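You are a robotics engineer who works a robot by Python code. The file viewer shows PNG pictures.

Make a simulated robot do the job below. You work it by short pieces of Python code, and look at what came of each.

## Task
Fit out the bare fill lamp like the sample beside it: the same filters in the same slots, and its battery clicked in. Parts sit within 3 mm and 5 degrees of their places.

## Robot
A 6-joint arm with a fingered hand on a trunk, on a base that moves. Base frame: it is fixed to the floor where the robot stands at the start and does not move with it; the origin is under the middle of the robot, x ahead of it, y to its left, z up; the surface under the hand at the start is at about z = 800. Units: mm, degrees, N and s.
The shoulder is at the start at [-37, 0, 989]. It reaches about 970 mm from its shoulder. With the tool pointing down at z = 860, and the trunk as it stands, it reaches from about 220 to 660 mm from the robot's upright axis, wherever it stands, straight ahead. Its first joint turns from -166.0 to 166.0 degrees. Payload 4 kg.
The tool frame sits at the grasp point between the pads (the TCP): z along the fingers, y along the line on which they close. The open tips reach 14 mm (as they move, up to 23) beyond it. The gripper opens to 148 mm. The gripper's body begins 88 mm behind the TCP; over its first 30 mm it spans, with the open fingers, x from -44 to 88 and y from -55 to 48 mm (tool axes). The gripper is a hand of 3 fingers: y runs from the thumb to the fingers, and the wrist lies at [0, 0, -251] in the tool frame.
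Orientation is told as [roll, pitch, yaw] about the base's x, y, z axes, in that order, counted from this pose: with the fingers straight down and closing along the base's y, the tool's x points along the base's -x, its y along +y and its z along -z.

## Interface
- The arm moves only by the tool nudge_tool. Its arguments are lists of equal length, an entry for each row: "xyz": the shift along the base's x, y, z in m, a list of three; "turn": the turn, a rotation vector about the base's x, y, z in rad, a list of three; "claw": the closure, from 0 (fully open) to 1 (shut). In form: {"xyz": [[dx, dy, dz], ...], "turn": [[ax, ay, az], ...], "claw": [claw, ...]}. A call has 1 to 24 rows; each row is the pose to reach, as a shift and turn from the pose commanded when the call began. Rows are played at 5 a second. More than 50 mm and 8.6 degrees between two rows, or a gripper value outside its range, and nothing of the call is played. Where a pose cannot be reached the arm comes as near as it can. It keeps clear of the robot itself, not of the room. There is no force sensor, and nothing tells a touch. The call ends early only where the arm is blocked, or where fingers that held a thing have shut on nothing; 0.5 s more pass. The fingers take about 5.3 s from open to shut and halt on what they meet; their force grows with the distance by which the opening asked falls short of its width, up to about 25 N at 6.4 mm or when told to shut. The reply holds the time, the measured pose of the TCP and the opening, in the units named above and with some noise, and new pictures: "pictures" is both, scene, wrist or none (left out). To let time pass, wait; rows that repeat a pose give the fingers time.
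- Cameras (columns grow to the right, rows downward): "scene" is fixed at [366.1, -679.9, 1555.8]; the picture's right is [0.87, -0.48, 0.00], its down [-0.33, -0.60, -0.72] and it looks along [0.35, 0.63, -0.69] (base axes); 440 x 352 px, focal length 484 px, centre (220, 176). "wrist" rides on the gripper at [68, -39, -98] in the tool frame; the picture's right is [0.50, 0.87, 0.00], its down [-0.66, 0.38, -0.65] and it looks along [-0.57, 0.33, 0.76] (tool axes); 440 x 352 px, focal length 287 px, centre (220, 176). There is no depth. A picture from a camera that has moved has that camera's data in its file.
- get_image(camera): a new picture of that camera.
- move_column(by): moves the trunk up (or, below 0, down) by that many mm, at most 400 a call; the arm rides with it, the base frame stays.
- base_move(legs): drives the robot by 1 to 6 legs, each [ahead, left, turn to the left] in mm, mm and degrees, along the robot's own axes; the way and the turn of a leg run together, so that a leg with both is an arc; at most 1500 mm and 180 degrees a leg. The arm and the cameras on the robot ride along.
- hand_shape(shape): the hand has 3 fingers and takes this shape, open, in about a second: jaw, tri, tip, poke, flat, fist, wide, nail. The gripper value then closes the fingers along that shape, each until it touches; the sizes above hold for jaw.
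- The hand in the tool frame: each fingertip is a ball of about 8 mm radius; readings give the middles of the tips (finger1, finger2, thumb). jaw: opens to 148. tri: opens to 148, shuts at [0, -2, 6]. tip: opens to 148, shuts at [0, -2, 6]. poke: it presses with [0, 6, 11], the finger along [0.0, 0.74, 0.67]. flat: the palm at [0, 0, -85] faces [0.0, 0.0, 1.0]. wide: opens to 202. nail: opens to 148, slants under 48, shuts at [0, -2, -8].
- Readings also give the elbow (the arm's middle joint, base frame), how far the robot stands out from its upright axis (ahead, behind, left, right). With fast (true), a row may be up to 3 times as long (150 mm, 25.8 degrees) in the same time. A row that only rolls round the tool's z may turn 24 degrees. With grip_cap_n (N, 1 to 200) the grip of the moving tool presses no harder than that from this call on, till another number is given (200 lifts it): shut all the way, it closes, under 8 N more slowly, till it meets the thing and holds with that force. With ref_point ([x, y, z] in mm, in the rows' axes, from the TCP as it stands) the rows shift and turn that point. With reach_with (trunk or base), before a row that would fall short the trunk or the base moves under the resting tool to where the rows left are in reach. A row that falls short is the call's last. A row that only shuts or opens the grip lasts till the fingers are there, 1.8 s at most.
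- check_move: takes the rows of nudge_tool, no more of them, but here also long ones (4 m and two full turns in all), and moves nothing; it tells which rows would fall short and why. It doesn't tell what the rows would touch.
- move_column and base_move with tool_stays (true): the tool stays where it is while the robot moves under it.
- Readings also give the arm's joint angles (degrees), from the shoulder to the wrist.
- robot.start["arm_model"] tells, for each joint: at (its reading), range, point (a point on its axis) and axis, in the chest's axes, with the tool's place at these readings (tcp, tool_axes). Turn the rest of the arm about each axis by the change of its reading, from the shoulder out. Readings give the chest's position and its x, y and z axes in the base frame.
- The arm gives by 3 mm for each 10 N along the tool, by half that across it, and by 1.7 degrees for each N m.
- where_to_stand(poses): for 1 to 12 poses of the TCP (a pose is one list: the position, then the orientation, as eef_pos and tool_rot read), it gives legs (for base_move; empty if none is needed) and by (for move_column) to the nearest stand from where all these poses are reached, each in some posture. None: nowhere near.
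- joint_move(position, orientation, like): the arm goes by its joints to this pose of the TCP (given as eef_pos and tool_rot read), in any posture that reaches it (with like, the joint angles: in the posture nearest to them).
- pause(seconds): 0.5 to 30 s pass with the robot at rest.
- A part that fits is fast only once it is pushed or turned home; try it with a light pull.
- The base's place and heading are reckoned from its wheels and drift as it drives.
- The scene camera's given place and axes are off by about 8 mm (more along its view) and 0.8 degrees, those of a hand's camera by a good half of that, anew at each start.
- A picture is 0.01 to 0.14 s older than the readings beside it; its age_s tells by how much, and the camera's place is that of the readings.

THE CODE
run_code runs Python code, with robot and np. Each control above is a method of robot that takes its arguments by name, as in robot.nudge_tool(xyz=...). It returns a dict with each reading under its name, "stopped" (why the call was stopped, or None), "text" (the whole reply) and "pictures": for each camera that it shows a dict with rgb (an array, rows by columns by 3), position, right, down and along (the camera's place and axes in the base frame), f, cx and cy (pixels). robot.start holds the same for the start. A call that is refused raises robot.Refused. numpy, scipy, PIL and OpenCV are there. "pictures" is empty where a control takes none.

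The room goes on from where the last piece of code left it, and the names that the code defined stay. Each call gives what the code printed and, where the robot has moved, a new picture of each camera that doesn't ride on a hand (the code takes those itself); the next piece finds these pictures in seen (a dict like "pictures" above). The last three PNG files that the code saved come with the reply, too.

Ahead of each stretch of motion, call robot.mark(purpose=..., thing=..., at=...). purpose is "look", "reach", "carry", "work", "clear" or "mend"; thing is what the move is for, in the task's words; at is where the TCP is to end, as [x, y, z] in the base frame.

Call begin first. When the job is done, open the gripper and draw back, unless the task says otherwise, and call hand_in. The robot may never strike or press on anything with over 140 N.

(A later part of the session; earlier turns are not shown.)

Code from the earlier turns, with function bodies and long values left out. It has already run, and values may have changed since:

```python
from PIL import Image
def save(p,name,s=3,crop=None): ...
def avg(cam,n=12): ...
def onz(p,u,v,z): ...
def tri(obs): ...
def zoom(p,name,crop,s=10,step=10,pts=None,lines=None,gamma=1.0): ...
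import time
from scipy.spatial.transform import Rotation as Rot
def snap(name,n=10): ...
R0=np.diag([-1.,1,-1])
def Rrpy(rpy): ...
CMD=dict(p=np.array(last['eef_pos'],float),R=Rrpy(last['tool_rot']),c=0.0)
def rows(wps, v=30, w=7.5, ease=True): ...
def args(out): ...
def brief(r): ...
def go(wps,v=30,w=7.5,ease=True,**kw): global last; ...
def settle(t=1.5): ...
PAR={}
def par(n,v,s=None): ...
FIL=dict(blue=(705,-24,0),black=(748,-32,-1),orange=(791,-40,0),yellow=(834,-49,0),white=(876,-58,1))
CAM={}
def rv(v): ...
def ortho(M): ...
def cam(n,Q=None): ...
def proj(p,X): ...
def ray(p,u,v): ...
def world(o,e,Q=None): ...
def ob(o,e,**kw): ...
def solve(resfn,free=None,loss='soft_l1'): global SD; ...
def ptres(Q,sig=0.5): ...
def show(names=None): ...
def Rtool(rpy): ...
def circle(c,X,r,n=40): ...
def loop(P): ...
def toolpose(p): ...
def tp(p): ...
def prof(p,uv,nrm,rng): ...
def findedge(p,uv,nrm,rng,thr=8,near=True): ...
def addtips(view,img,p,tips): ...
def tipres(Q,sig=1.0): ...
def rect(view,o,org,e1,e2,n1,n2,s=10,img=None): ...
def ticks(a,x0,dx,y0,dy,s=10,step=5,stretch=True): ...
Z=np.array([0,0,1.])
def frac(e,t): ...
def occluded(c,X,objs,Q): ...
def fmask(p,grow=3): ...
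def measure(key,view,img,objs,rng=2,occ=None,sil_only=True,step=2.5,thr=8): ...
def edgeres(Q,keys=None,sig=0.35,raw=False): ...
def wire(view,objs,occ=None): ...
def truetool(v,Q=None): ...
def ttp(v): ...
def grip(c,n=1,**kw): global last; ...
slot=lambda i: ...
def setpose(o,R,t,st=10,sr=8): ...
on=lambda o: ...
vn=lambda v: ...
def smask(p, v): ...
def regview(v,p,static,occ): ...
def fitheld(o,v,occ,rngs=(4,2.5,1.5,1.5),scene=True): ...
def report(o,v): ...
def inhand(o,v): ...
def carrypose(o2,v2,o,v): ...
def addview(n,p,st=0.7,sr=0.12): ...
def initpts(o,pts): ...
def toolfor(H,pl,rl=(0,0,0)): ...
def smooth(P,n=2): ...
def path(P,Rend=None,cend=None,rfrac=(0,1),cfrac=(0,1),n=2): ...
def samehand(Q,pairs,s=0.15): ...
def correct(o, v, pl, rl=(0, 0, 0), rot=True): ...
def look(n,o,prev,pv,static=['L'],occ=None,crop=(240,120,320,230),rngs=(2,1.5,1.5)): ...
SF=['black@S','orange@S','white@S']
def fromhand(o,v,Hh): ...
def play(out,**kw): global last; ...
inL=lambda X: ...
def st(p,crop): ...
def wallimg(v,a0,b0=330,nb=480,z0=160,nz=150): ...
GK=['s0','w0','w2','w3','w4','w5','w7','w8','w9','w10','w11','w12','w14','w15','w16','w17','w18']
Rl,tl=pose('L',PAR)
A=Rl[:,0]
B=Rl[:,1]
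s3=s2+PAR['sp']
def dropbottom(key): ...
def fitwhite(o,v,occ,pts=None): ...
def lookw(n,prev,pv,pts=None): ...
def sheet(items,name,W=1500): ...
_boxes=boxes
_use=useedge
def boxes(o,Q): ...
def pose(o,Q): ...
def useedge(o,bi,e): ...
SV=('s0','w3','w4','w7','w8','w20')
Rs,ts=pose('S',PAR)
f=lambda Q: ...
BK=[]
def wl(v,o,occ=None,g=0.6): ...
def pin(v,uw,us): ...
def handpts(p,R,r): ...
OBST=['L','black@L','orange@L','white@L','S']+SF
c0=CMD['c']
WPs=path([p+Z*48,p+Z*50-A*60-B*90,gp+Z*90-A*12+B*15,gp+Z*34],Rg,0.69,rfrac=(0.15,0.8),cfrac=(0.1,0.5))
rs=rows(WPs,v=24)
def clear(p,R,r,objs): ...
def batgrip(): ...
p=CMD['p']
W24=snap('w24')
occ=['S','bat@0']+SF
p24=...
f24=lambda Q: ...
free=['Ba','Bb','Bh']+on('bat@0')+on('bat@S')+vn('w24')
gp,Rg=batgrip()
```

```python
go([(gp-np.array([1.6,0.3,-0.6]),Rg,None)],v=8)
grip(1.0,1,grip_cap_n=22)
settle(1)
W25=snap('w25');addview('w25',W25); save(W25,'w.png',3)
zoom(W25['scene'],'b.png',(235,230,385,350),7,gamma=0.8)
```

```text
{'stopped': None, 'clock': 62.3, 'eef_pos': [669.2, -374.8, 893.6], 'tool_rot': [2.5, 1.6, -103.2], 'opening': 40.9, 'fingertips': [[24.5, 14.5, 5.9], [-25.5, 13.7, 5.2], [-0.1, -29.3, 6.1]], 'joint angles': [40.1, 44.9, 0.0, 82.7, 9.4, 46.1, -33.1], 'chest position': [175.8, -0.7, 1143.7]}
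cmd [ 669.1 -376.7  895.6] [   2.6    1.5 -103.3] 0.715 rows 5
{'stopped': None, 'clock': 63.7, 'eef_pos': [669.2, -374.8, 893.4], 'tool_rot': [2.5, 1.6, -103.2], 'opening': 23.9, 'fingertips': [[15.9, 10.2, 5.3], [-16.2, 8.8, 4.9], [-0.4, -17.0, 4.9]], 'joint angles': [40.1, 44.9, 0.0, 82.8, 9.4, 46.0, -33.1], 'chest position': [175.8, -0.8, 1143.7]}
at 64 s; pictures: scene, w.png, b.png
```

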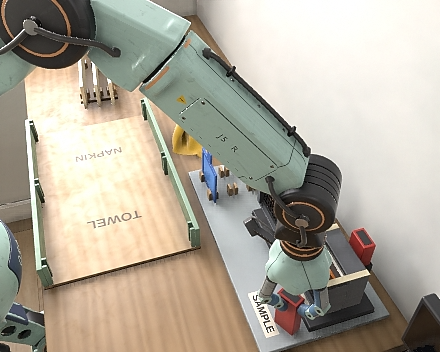

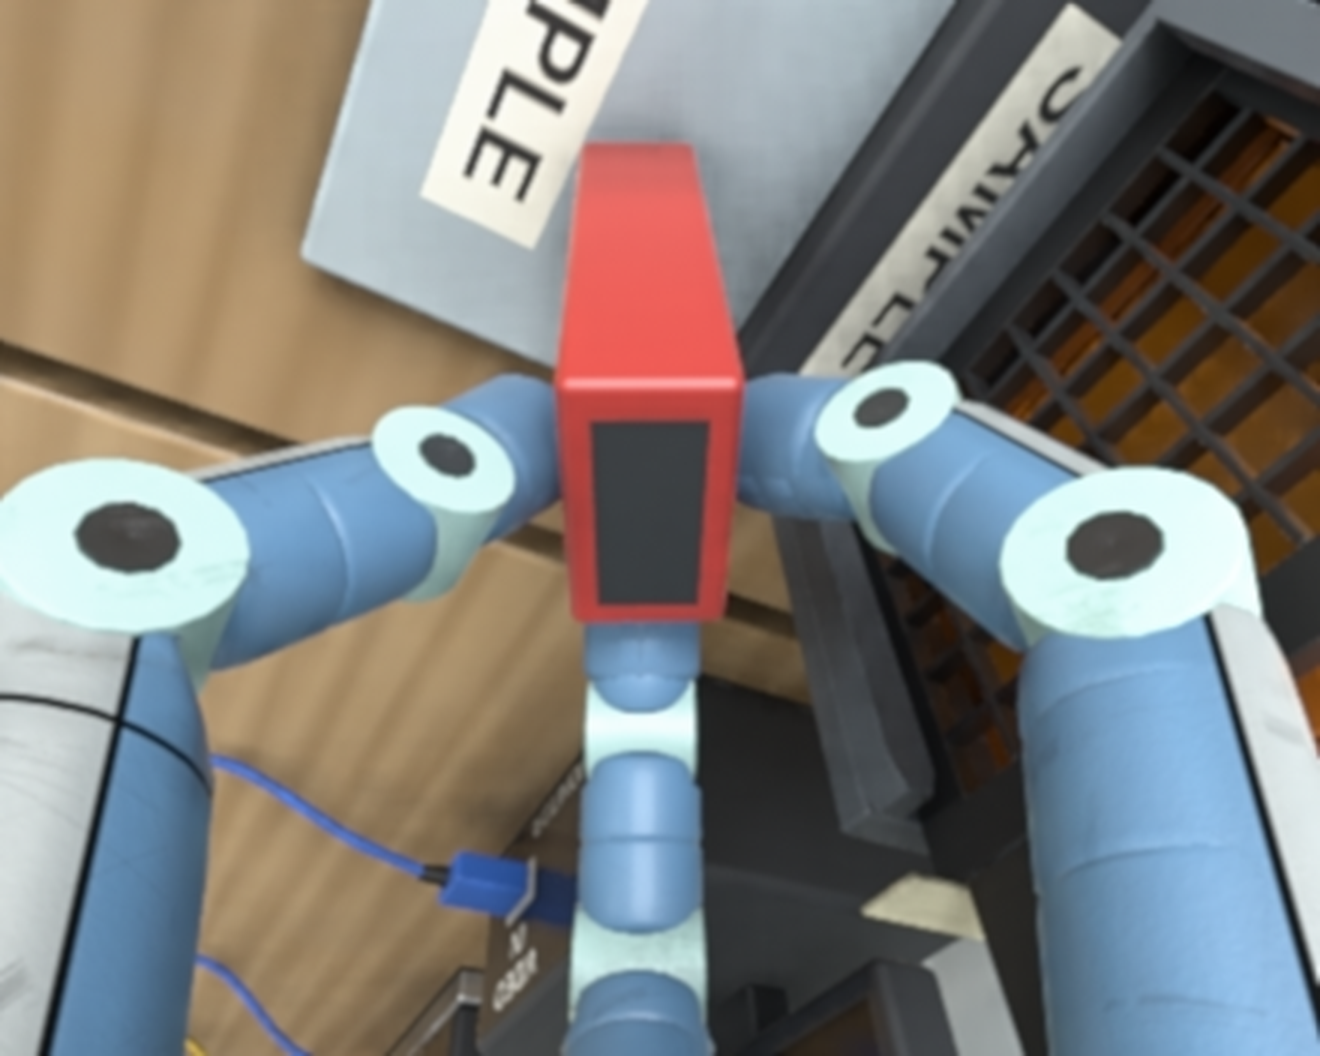

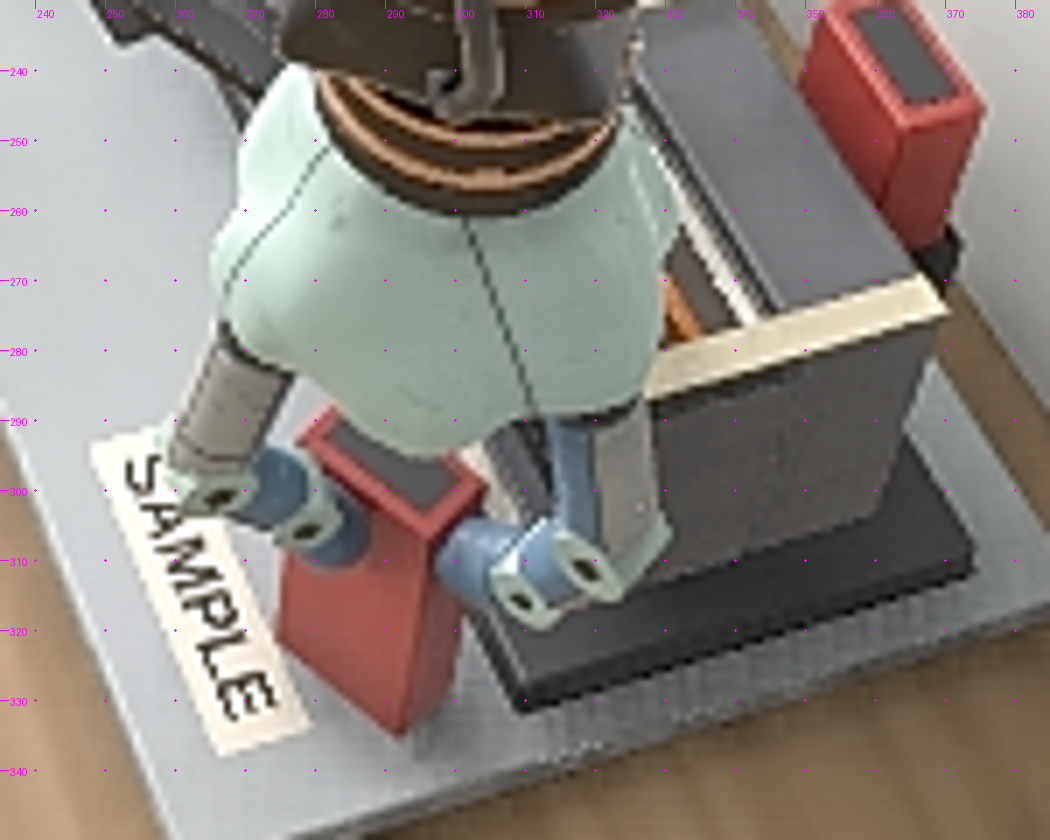

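```python
setpose('bat@25',*pose('bat@0',PAR));occ=['S','bat@25']+SF
regview('w25',W25,['S'],occ)
initpts('bat@25',[('w25','-Ba/2,Bb/2,0',(583/3,143/3)),('w25','Ba/2,Bb/2,0',(693/3,143/3)),('w25','-Ba/2,-Bb/2,Bh',(573/3,624/3)),('w25','Ba/2,-Bb/2,Bh',(726/3,623/3)),('w25','-Ba/2,Bb/2,Bh',(553/3,381/3)),('w25','Ba/2,Bb/2,Bh',(747/3,381/3)),('s0','-Ba/2,-Bb/2,0',(292,335.7))])
fitheld('bat@25','w25',occ,(2,1.5))
Hb=inhand('bat@25','w25');PA,PB=49.2,-0.3
p,R=toolfor(Hb,(PA,PB,55.5));print(p,R.as_euler('xyz',degrees=True))
robot.mark(purpose='carry',thing='battery',at=[float(x) for x in p])
p0=CMD['p']
P=[p0+Z*60-A*4]+[toolfor(Hb,q)[0] for q in((-96,-160,175),(-5,-85,172),(50,-15,160),(50,PB,127))]
WPs=path(P,R,rfrac=(0.25,0.85));rs=rows(WPs,v=22)
def batclear(q,R):
    Rt=R.as_matrix()@R0;Rb=Rt@Hb[0];t=q+Rt@Hb[1]
    X=t+np.array([[a,b,z] for a in(-10.5,10.5) for b in np.linspace(-19.3,19.3,5) for z in np.linspace(0,88,12)])@Rb.T;m=1e9
    for o in OBST+['bat@S']:
        Ro,to=pose(o,PAR);Xl=(X-to)@Ro
        for b in boxes(o,PAR): m=min(m,np.linalg.norm(np.maximum(0,np.maximum(b[0::2]-Xl,Xl-b[1::2])),axis=1).min())
    return m
bc=[round(batclear(q,R_)) for q,R_,c in rs];hc=[round(clear(q,R_,18.5,OBST).min()) for q,R_,c in rs];print(bc,hc)
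assert min(bc)>6 and min(hc)>6
go(WPs,v=22)
settle(1)
W26=snap('w26');addview('w26',W26); save(W26,'w.png',3)
zoom(W26['scene'],'b.png',(250,70,380,250),6,gamma=0.8)
```

```text
w25 static 206 0.21 tool ([670.62, -376.21, 894.71], [2.24, 1.38, -102.96]) cmd [ 669.1 -376.7  895.6]
init res [-0.2 -0.2  0.2 -0.   0.2  0.5 -0.6 -0.   0.9  0.1 -0.5 -0.4  0.4 -0.2]
bat@25w 117 0.13
bat@25s 38 0.13
bat@25 in lamp [ -88.2  -201.21    2.88] [-0.97 -0.76 27.52] sd [0.16 0.15 0.19 0.17 0.13 0.22]
  in tool [ 3.52 -4.58 80.73] [-1.78  1.78 28.9 ] tool ([670.6, -376.21, 894.69], [2.24, 1.41, -102.97])
[ 843.4 -208.2  947.2] [   1.3    2.1 -130.5]
[15, 24, 25, 26, 28, 32, 35, 33, 35, 36, 34, 27, 28, 33, 40, 43, 41, 33, 17, 9] [15, 19, 22, 30, 38, 52, 67, 81, 89, 94, 94, 92, 89, 90, 92, 93, 90, 86, 70, 61]
{'stopped': None, 'clock': 68.0, 'eef_pos': [844.4, -207.9, 1016.6], 'tool_rot': [1.3, 1.9, -130.5], 'opening': 23.9, 'fingertips': [[17.0, 9.3, 5.0], [-14.8, 9.6, 5.5], [0.2, -17.9, 5.1]], 'joint angles': [19.0, 46.8, 0.0, 54.1, 3.8, 70.9, 20.5], 'chest position': [175.9, -0.7, 1143.7]}
cmd [ 844.2 -208.4 1018.7] [   1.3    2.1 -130.5] 1.0 rows 20
at 68 s; pictures: scene, w.png, b.png
```

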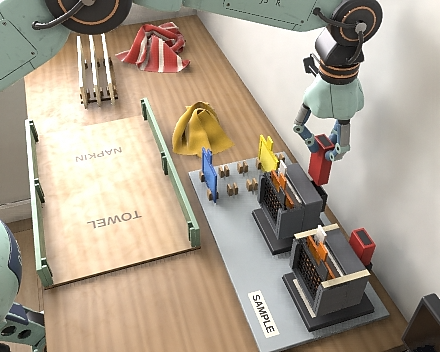

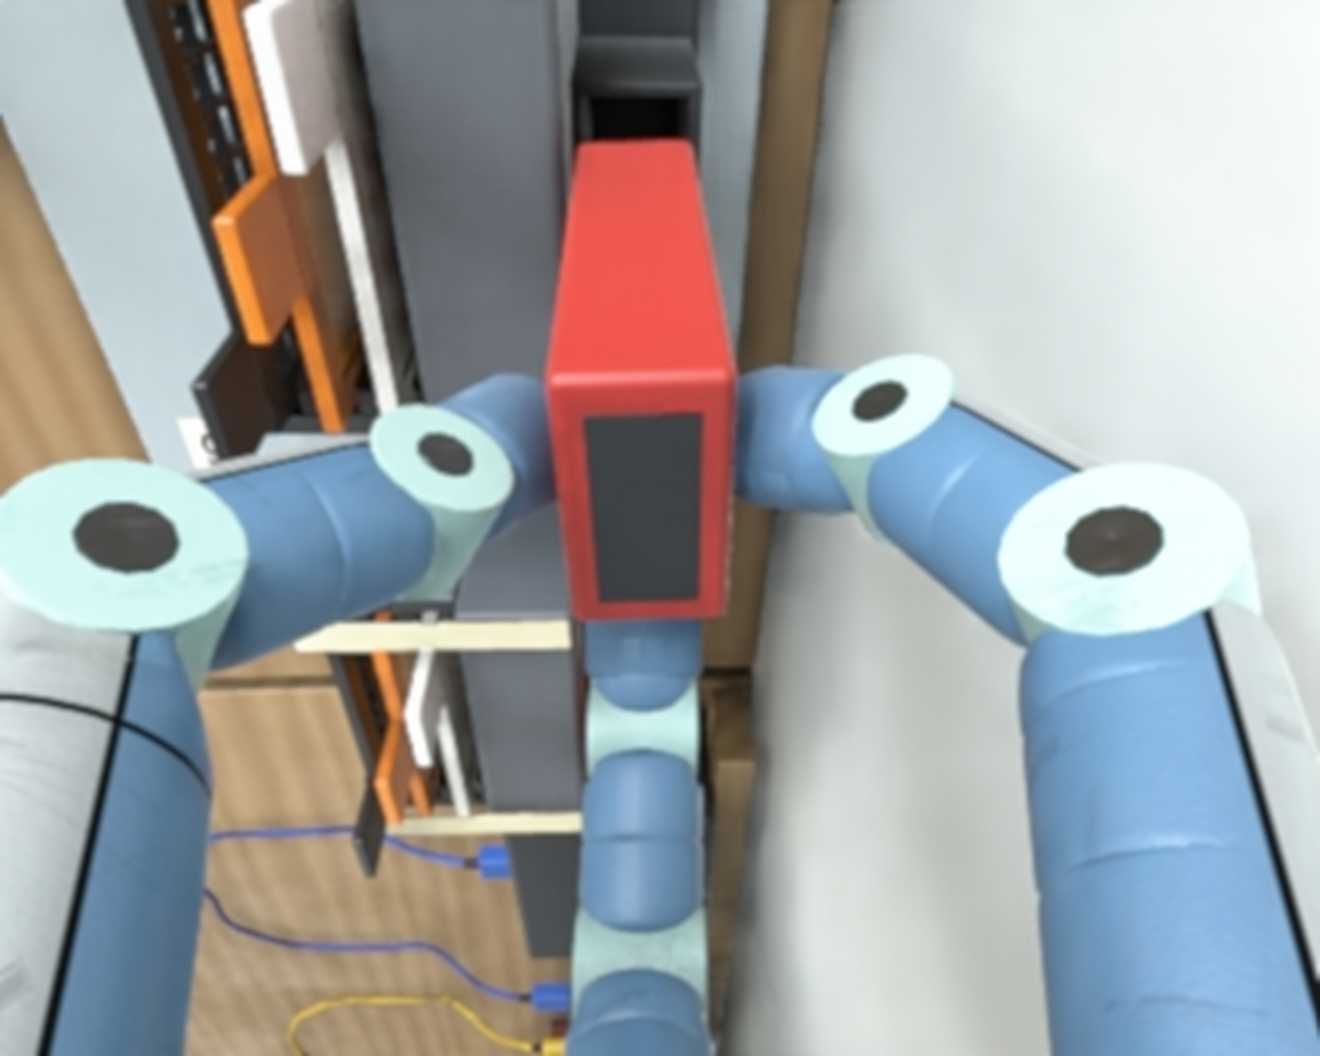

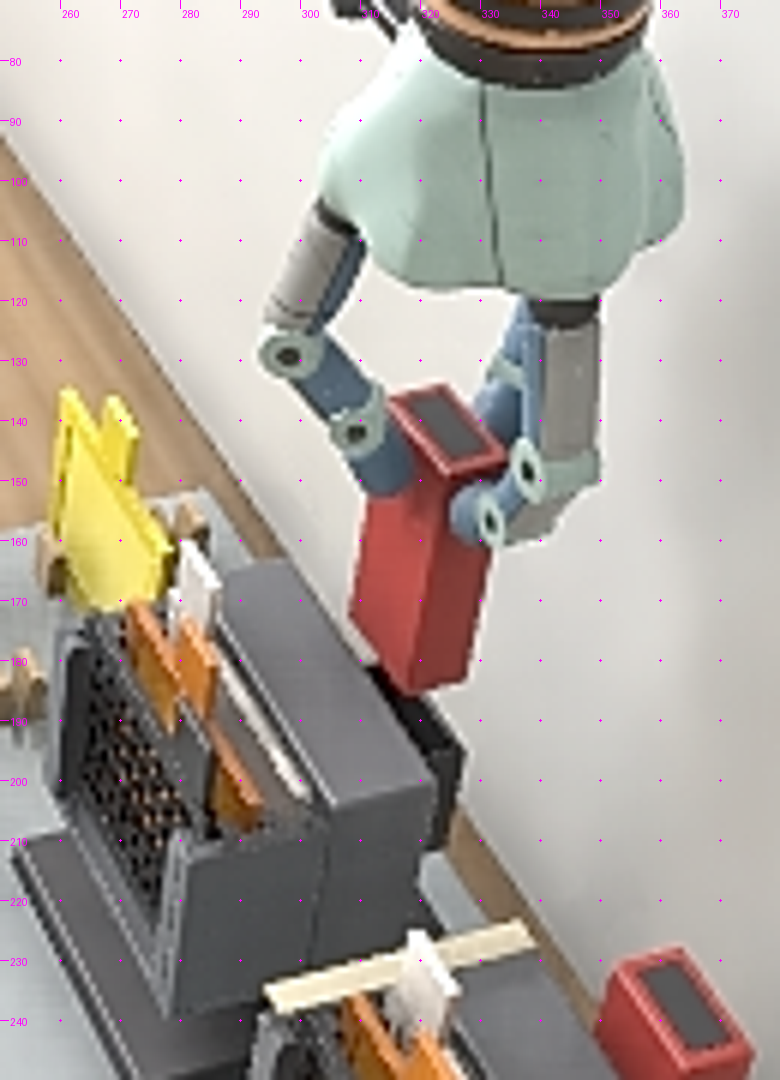

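```python
ST=['L','P','black@L','orange@L','white@L'];occ=ST+['bat@26']
fromhand('bat@26','w26',Hb);regview('w26',W26,['L','P'],occ);fromhand('bat@26','w26',Hb)
fitheld('bat@26','w26',occ,(5,3,2,1.5))
zoom(W26,'a.png',(160,0,270,215),6,lines=wire('w26',['bat@26','P','L'],occ),gamma=0.6)
def rr(v): return ticks((255*(rect(v,'L',[28,35,PAR['pz1']],[1,0,0],[0,-1,0],42,40,14)/255)**0.5),28,1,35,-1,14,stretch=False)
Image.fromarray(rr('w26')).save('c.png')
sheet([(W26['scene'],(295,125,345,220),10,dict(gamma=0.7,lines=wire('s0',['bat@26','P'],occ))),(W26,(180,0,245,65),13,dict(gamma=0.5,step=5))],'b.png')
```

```text
w26 static 153 0.28 tool ([842.93, -208.41, 1016.52], [1.03, 1.96, -130.59]) cmd [ 844.2 -208.4 1018.7]
bat@26w 125 0.22
bat@26s 52 0.17
bat@26 in lamp [ 49.07  -0.29 124.88] [-0.19 -0.36  2.63] sd [0.16 0.15 0.21 0.17 0.13 0.25]
  in tool [ 4.37 -4.24 80.33] [-1.8   1.09 31.59] tool ([842.94, -208.79, 1016.15], [0.96, 2.02, -130.59])
at 68 s; pictures: a.png, c.png, b.png
```

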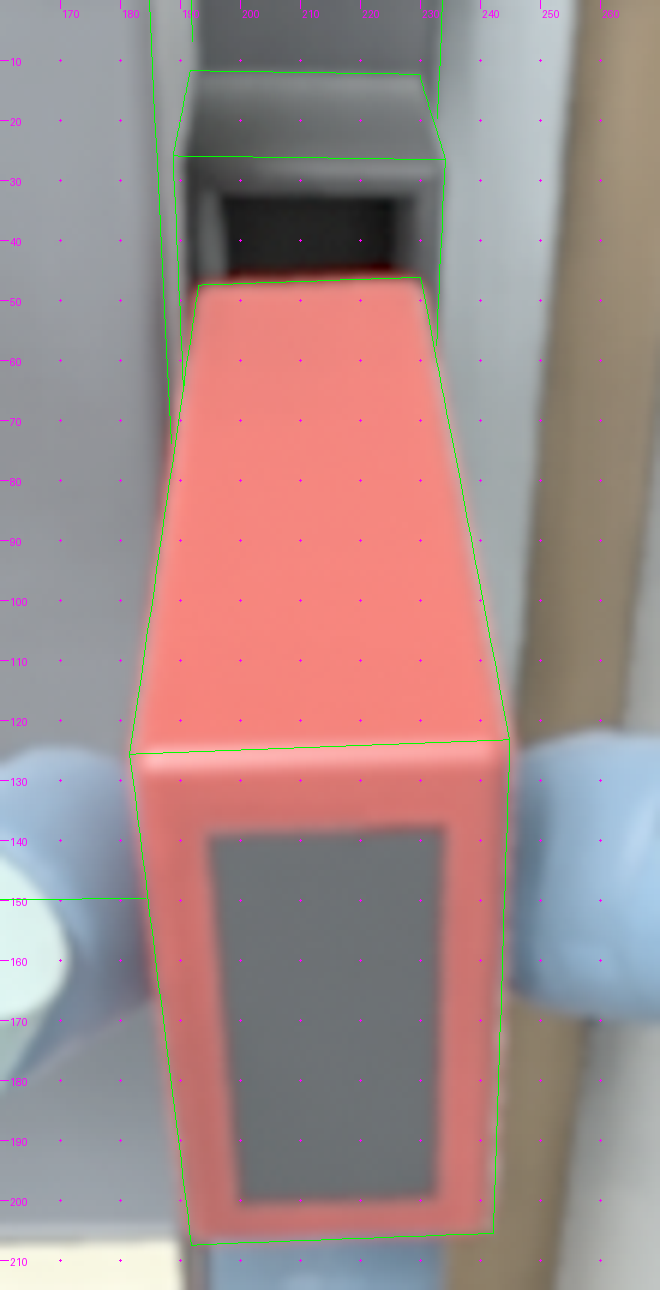

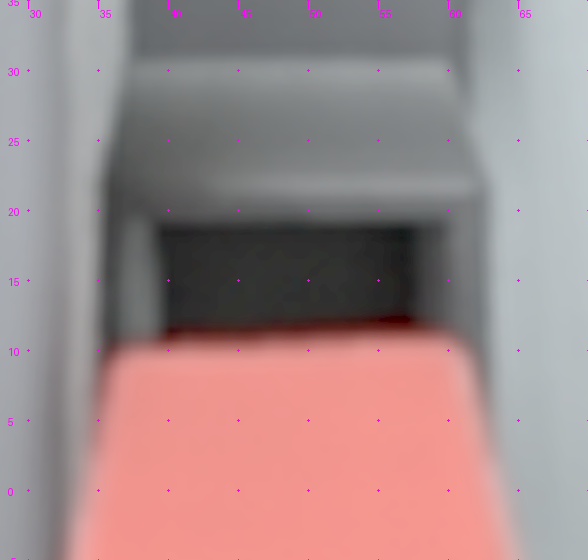

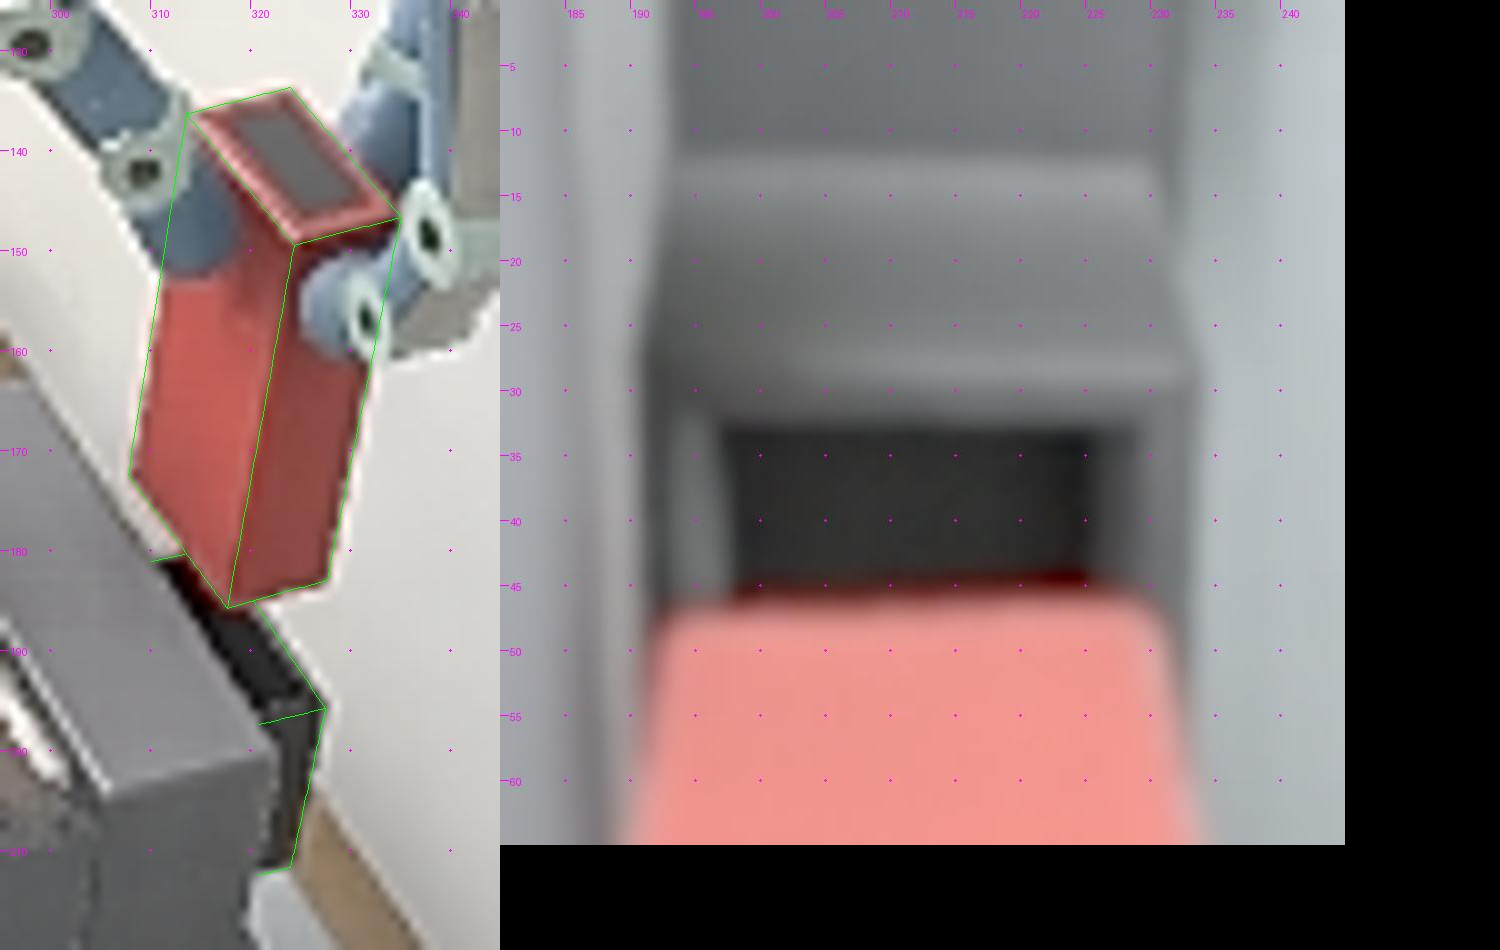

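```python
par('pa0',35.3,1)
def boxes(o,Q):
    if o.startswith('bat'): return np.array([[-Q['Ba']/2,Q['Ba']/2,-Q['Bb']/2,Q['Bb']/2,0,Q['Bh']]])
    if o in('P','PS'): return np.array([[Q['pa0'],Q['pa1'],Q['pb0'],Q['pb1'],Q['pz0'],Q['pz1']]])
    return _boxes(o,Q)
def useedge(o,bi,e):
    if o in('P','PS'): return True
    return _use(o,bi,e)
measure('w26','w26',W26,['L','P','S'],1.5,occ=occ+['S']+SF)
for v in('w20','w21','w22'): measure(v,v,CAM[v],['L'],1.5,occ=['L','black@L','orange@L','white@'+v[1:]])
KEYS=GK+BK+['w20','w21','w22','w24','w25','w26','bat@25w','bat@25s','bat@26w','bat@26s']+['S'+v for v in SV]
free=[n for n in PAR if('@' not in n or n.startswith('bat@') or '@S' in n) and n.split('_')[0] not in('w13','w19','w23')]
t0=time.time()
solve(lambda Q:np.concatenate([ptres(Q,1.0),tipres(Q),edgeres(Q,KEYS),[(Q['pb0']+Q['pb1'])/0.3]]),free);print(time.time()-t0)
show([n for n in SD if '_' not in n and '@' not in n and not any(n.startswith(k) for k in FIL)])
Rl,tl=pose('L',PAR);A=Rl[:,0];B=Rl[:,1];Rs,ts=pose('S',PAR);print('sample battery',Rs.T@(pose('bat@S',PAR)[1]-ts))
report('bat@25','w25');report('bat@26','w26')
PA=(PAR['pa0']+PAR['pa1'])/2;PB=(PAR['pb0']+PAR['pb1'])/2;print(PA,PB)
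p,R=correct('bat@26','w26',(PA,PB,98.5));print(p-CMD['p'],R.as_euler('xyz',degrees=True))
assert abs(PA-49)<1
go([(p,R,None)],v=7)
settle(1)
def lookb(n,prev,pv):
    v=f'w{n}';p=snap(v,16);addview(v,p);o2=f'bat@{n}';occ=ST+[o2,'S']
    carrypose(o2,v,prev,pv);regview(v,p,['L','P'],occ);carrypose(o2,v,prev,pv);print('if unmoved in hand:');report(o2,v);fitheld(o2,v,occ,(3,1.5,1.5))
    sheet([(p,(160,0,270,215),5,dict(gamma=0.6,lines=wire(v,[o2,'P'],occ))),(p,(175,10,250,85),11,dict(gamma=0.5,step=5))],'a.png')
    sheet([(p['scene'],(295,140,345,220),12,dict(gamma=0.7,lines=wire('s0',[o2,'P'],occ))),(p['scene'],(295,140,345,220),12,dict(gamma=0.6))],'b.png',1200)
    return p
W27=lookb(27,'bat@26','w26')
```

```text
28.962080001831055
wt0=2.22±0.20; wr0=-0.22±0.03; st0=-1.04±1.12; sr0=0.15±0.05; wt1=-4.81±0.27; wr1=0.18±0.06; st1=-1.03±0.82; sr1=0.34±0.07; wt2=8.12±0.35; wr2=-0.05±0.06; st2=-6.83±1.31; sr2=0.37±0.06; wf=0.001±0.00; sf=0.000±0.00; wk=-0.000±0.00; sk=0.000±0.00; zm=810.65±0.31; Lx=796.93±0.26; Ly=-191.30±0.26; Lyaw=-11.63±0.08; ba0=-54.50±0.13; ba1=69.17±0.17; bw=57.09±0.08; bh=9.96±0.18; d=34.83±0.12; w=54.29±0.06; z0=39.59±0.13; z1=120.52±0.18; z2=113.35±0.17; L=46.11±0.12; zf=42.50±0.50; wi=48.90±0.07; lw=41.21±0.07; lz1=118.06±0.19; db=9.90±0.11; dz=9.34±0.20; dz0=110.41±0.57; da=-0.81±0.10; W=95.03±0.12; H=80.16±0.16; t=3.79±0.04; tw=22.91±0.07; th=23.11±0.07; tb=32.05±0.08; rtip=8.84±0.21; s1=-36.20±0.11; sp=13.95±0.03; sw=4.58±0.05; wr=42.26±0.06; mw=8.50±1.00; Sx=760.03±0.34; Sy=-354.46±0.35; Syaw=-11.63±0.09; Ba=21.06±0.06; Bb=38.45±0.14; Bh=87.68±0.19; pa1=63.60±0.14; pb0=-23.48±0.09; pb1=22.84±0.07; pz0=49.74±0.26; pz1=94.58±0.21; pa0=35.57±0.14
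sample battery [49.8 -0.5 55.3]
bat@25 in lamp [ -87.94 -201.08    2.4 ] [-0.74 -0.85 27.51] sd [0.38 0.38 0.34 0.18 0.13 0.22]
  in tool [ 3.36 -4.4  81.7 ] [-1.58  1.83 29.02] tool ([670.0, -376.09, 894.74], [2.37, 1.48, -103.09])
bat@26 in lamp [ 49.77  -0.1  124.67] [-0.01 -0.3   2.74] sd [0.31 0.33 0.35 0.19 0.13 0.24]
  in tool [ 4.17 -4.14 81.42] [-1.52  1.22 31.67] tool ([843.23, -208.42, 1016.62], [1.01, 1.91, -130.55])
49.58639678497842 -0.3206210515181791
[ -0.2  -0.2 -26.2] [   1.     2.  -133.3]
{'stopped': None, 'clock': 69.3, 'eef_pos': [845.3, -207.5, 990.9], 'tool_rot': [1.2, 1.8, -133.2], 'opening': 23.9, 'fingertips': [[17.0, 9.3, 5.0], [-14.8, 9.6, 5.5], [0.2, -17.9, 5.1]], 'joint angles': [18.9, 48.3, 0.0, 55.7, 3.7, 67.8, 23.0], 'chest position': [175.9, -0.8, 1143.7]}
cmd [ 844.1 -208.6  992.5] [   1.     2.  -133.3] 1.0 rows 5
w27 static 166 0.14 tool ([843.91, -209.07, 990.83], [1.07, 1.84, -132.97]) cmd [ 844.1 -208.6  992.5]
if unmoved in hand:
bat@27 in lamp [50.89 -0.78 98.87] [-0.11 -0.3   0.32] sd [0 0 0 0 0 0]
  in tool [ 4.17 -4.14 81.42] [-1.52  1.22 31.67] tool ([843.91, -209.07, 990.83], [1.07, 1.84, -132.97])
bat@27w 133 0.2
bat@27s 38 0.29
bat@27 in lamp [50.67 -0.94 98.63] [-0.12 -0.29 -0.46] sd [0.17 0.14 0.21 0.17 0.13 0.23]
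  in tool [ 4.02 -4.31 81.56] [-1.61  1.18 30.89] tool ([843.9, -209.31, 990.73], [1.01, 1.89, -132.96])
at 69 s; pictures: scene, a.png, b.png
```

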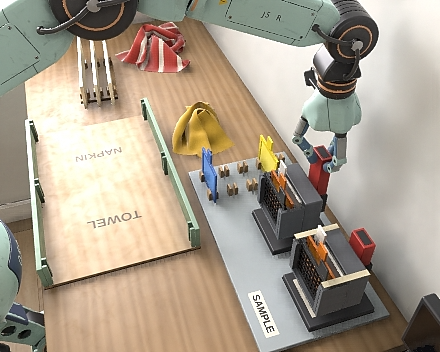

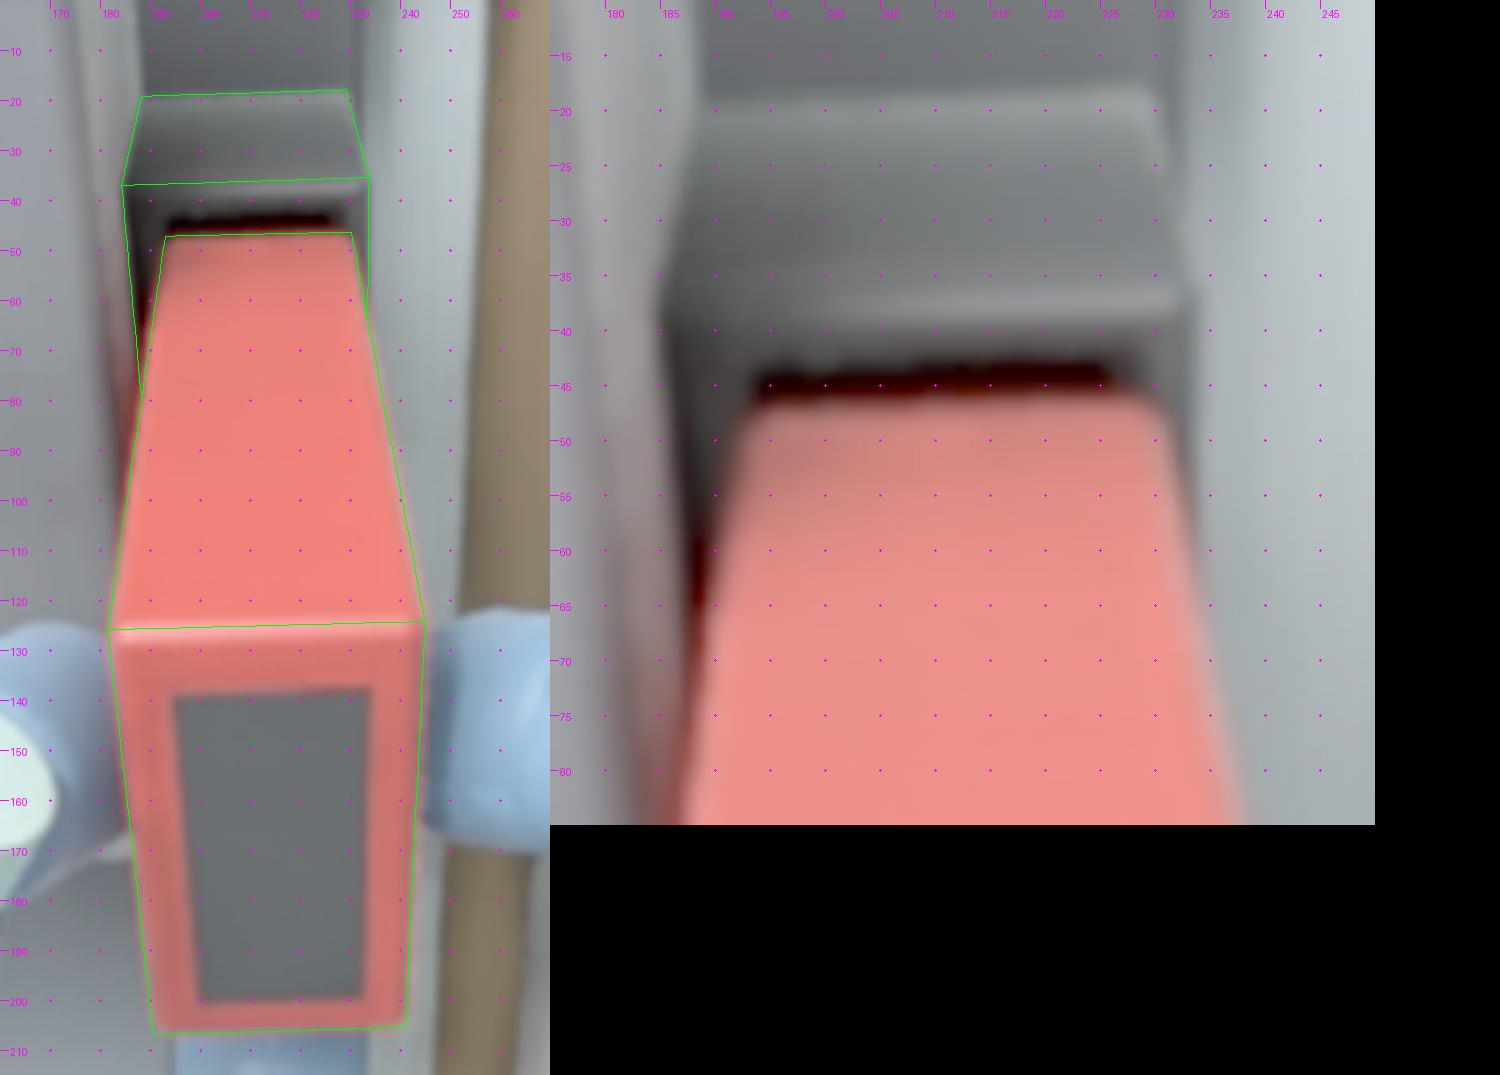

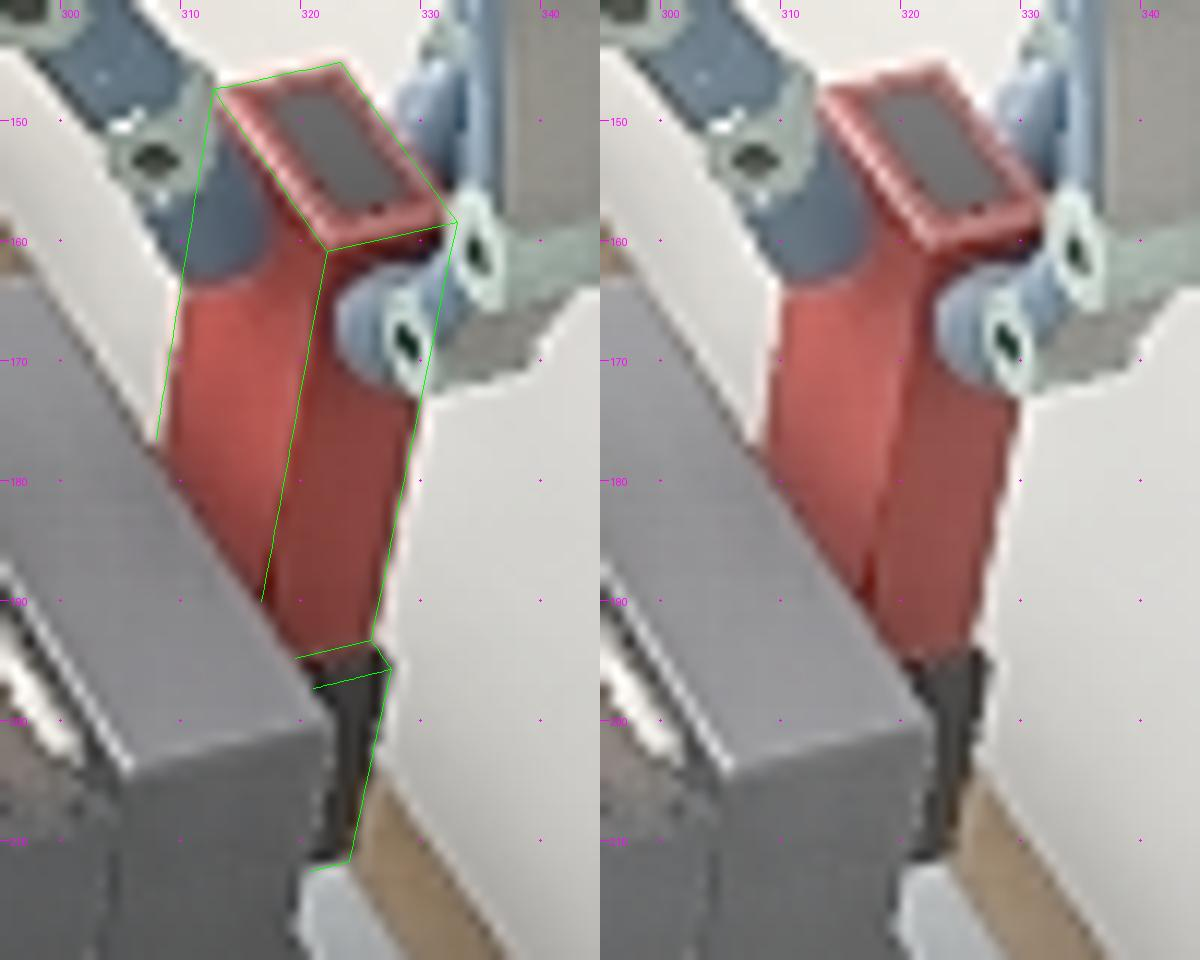

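```python
p=CMD['p']-1.05*A+0.5*B-Z*8;R=CMD['R']
play([(p+Z*dz,R,1.0) for dz in(7.3,6,4.3,2.2,0)])
settle(1)
W28=lookb(28,'bat@27','w27')
```

```text
{'stopped': None, 'clock': 70.6, 'eef_pos': [846.0, -208.2, 982.4], 'tool_rot': [1.2, 1.8, -133.2], 'opening': 23.9, 'fingertips': [[17.0, 9.3, 5.0], [-14.8, 9.6, 5.5], [0.2, -17.9, 5.1]], 'joint angles': [18.8, 48.5, 0.0, 56.5, 3.7, 66.8, 23.0], 'chest position': [175.9, -0.8, 1143.7]}
cmd [ 843.1 -207.9  984.5]
w28 static 170 0.14 tool ([843.67, -208.07, 983.85], [1.0, 1.87, -132.98]) cmd [ 843.1 -207.9  984.5]
if unmoved in hand:
bat@28 in lamp [50.17  0.21 91.75] [-0.13 -0.27 -0.47] sd [0 0 0 0 0 0]
  in tool [ 4.02 -4.31 81.56] [-1.61  1.18 30.89] tool ([843.67, -208.07, 983.85], [1.0, 1.87, -132.98])
bat@28w 120 0.2
bat@28s 33 0.24
bat@28 in lamp [50.05 -0.19 91.72] [-0.33 -0.17 -0.6 ] sd [0.21 0.5  0.22 0.49 0.13 0.23]
  in tool [ 3.71 -4.25 81.48] [-1.89  1.2  30.77] tool ([843.63, -208.26, 983.73], [0.96, 1.92, -132.98])
at 71 s; pictures: scene, a.png, b.png
```

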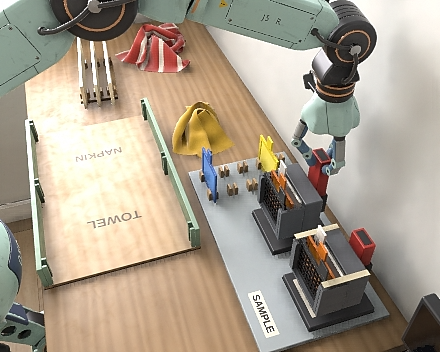

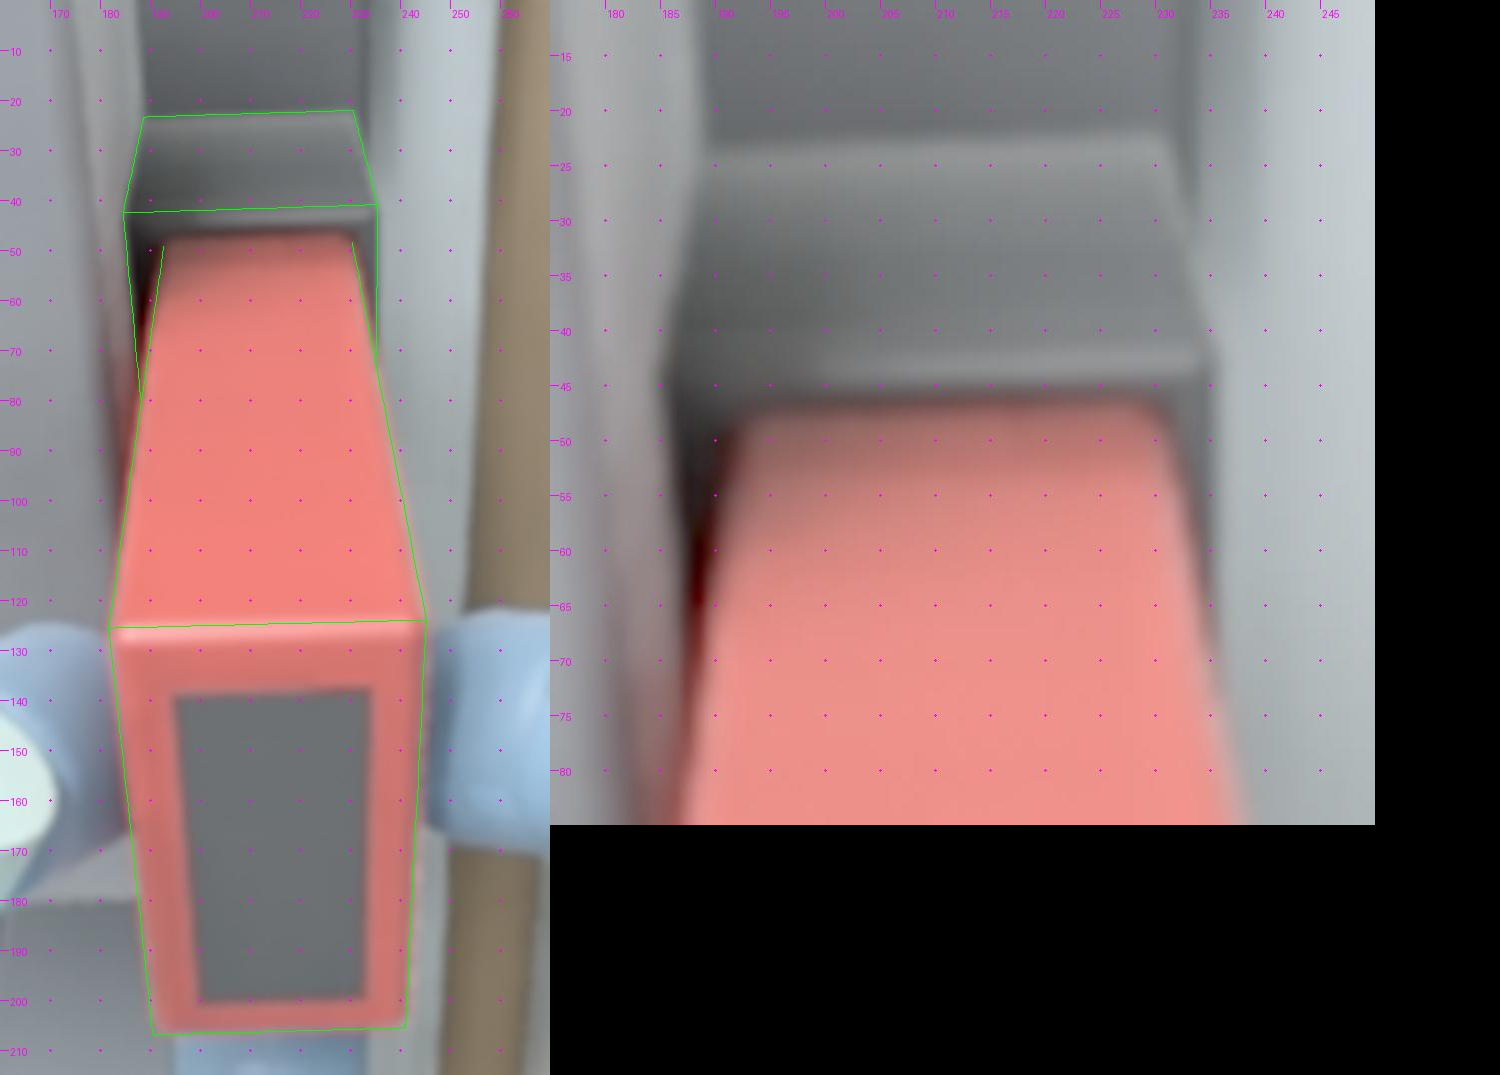

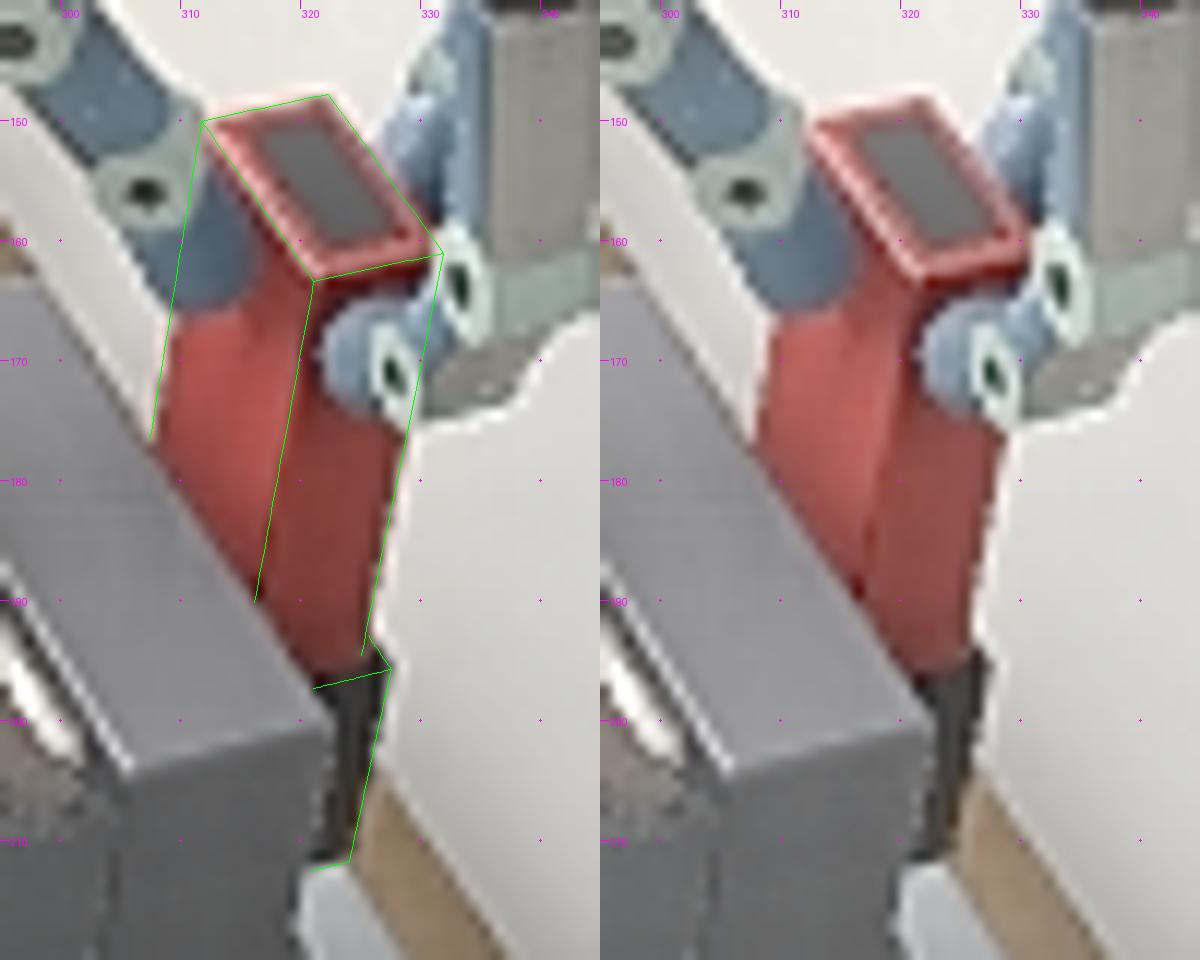

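```python
p=CMD['p']-0.6*A-Z*36.2
robot.mark(purpose='work',thing='battery',at=[float(x) for x in p])
go([(p,None,None)],v=5)
settle(1)
W29=lookb(29,'bat@28','w28')
save(W29,'c.png',2)
```

```text
{'stopped': None, 'clock': 72.6, 'eef_pos': [844.3, -207.5, 949.8], 'tool_rot': [1.4, 2.1, -133.1], 'opening': 23.9, 'fingertips': [[15.8, 9.2, 4.9], [-14.8, 9.6, 5.5], [0.9, -17.3, 5.4]], 'joint angles': [18.8, 50.5, 0.0, 58.3, 4.0, 62.9, 22.7], 'chest position': [175.3, -0.6, 1143.7]}
cmd [ 842.5 -207.7  948.3] [   1.     2.  -133.3] 1.0 rows 9
w29 static 194 0.21 tool ([842.65, -208.22, 950.83], [1.26, 2.03, -133.1]) cmd [ 842.5 -207.7  948.3]
if unmoved in hand:
bat@29 in lamp [49.54 -0.44 58.81] [-0.39 -0.48 -0.73] sd [0 0 0 0 0 0]
  in tool [ 3.71 -4.25 81.48] [-1.89  1.2  30.77] tool ([842.65, -208.22, 950.83], [1.26, 2.03, -133.1])
bat@29w 93 0.17
bat@29s 18 0.48
bat@29 in lamp [49.55  1.22 59.7 ] [ 0.64 -0.46 -1.12] sd [0.33 0.91 0.22 0.81 0.18 0.23]
  in tool [ 5.18 -5.09 80.6 ] [-0.9   1.5  30.36] tool ([842.63, -208.22, 950.8], [1.27, 2.03, -133.1])
at 73 s; pictures: scene, a.png, b.png, c.png
```

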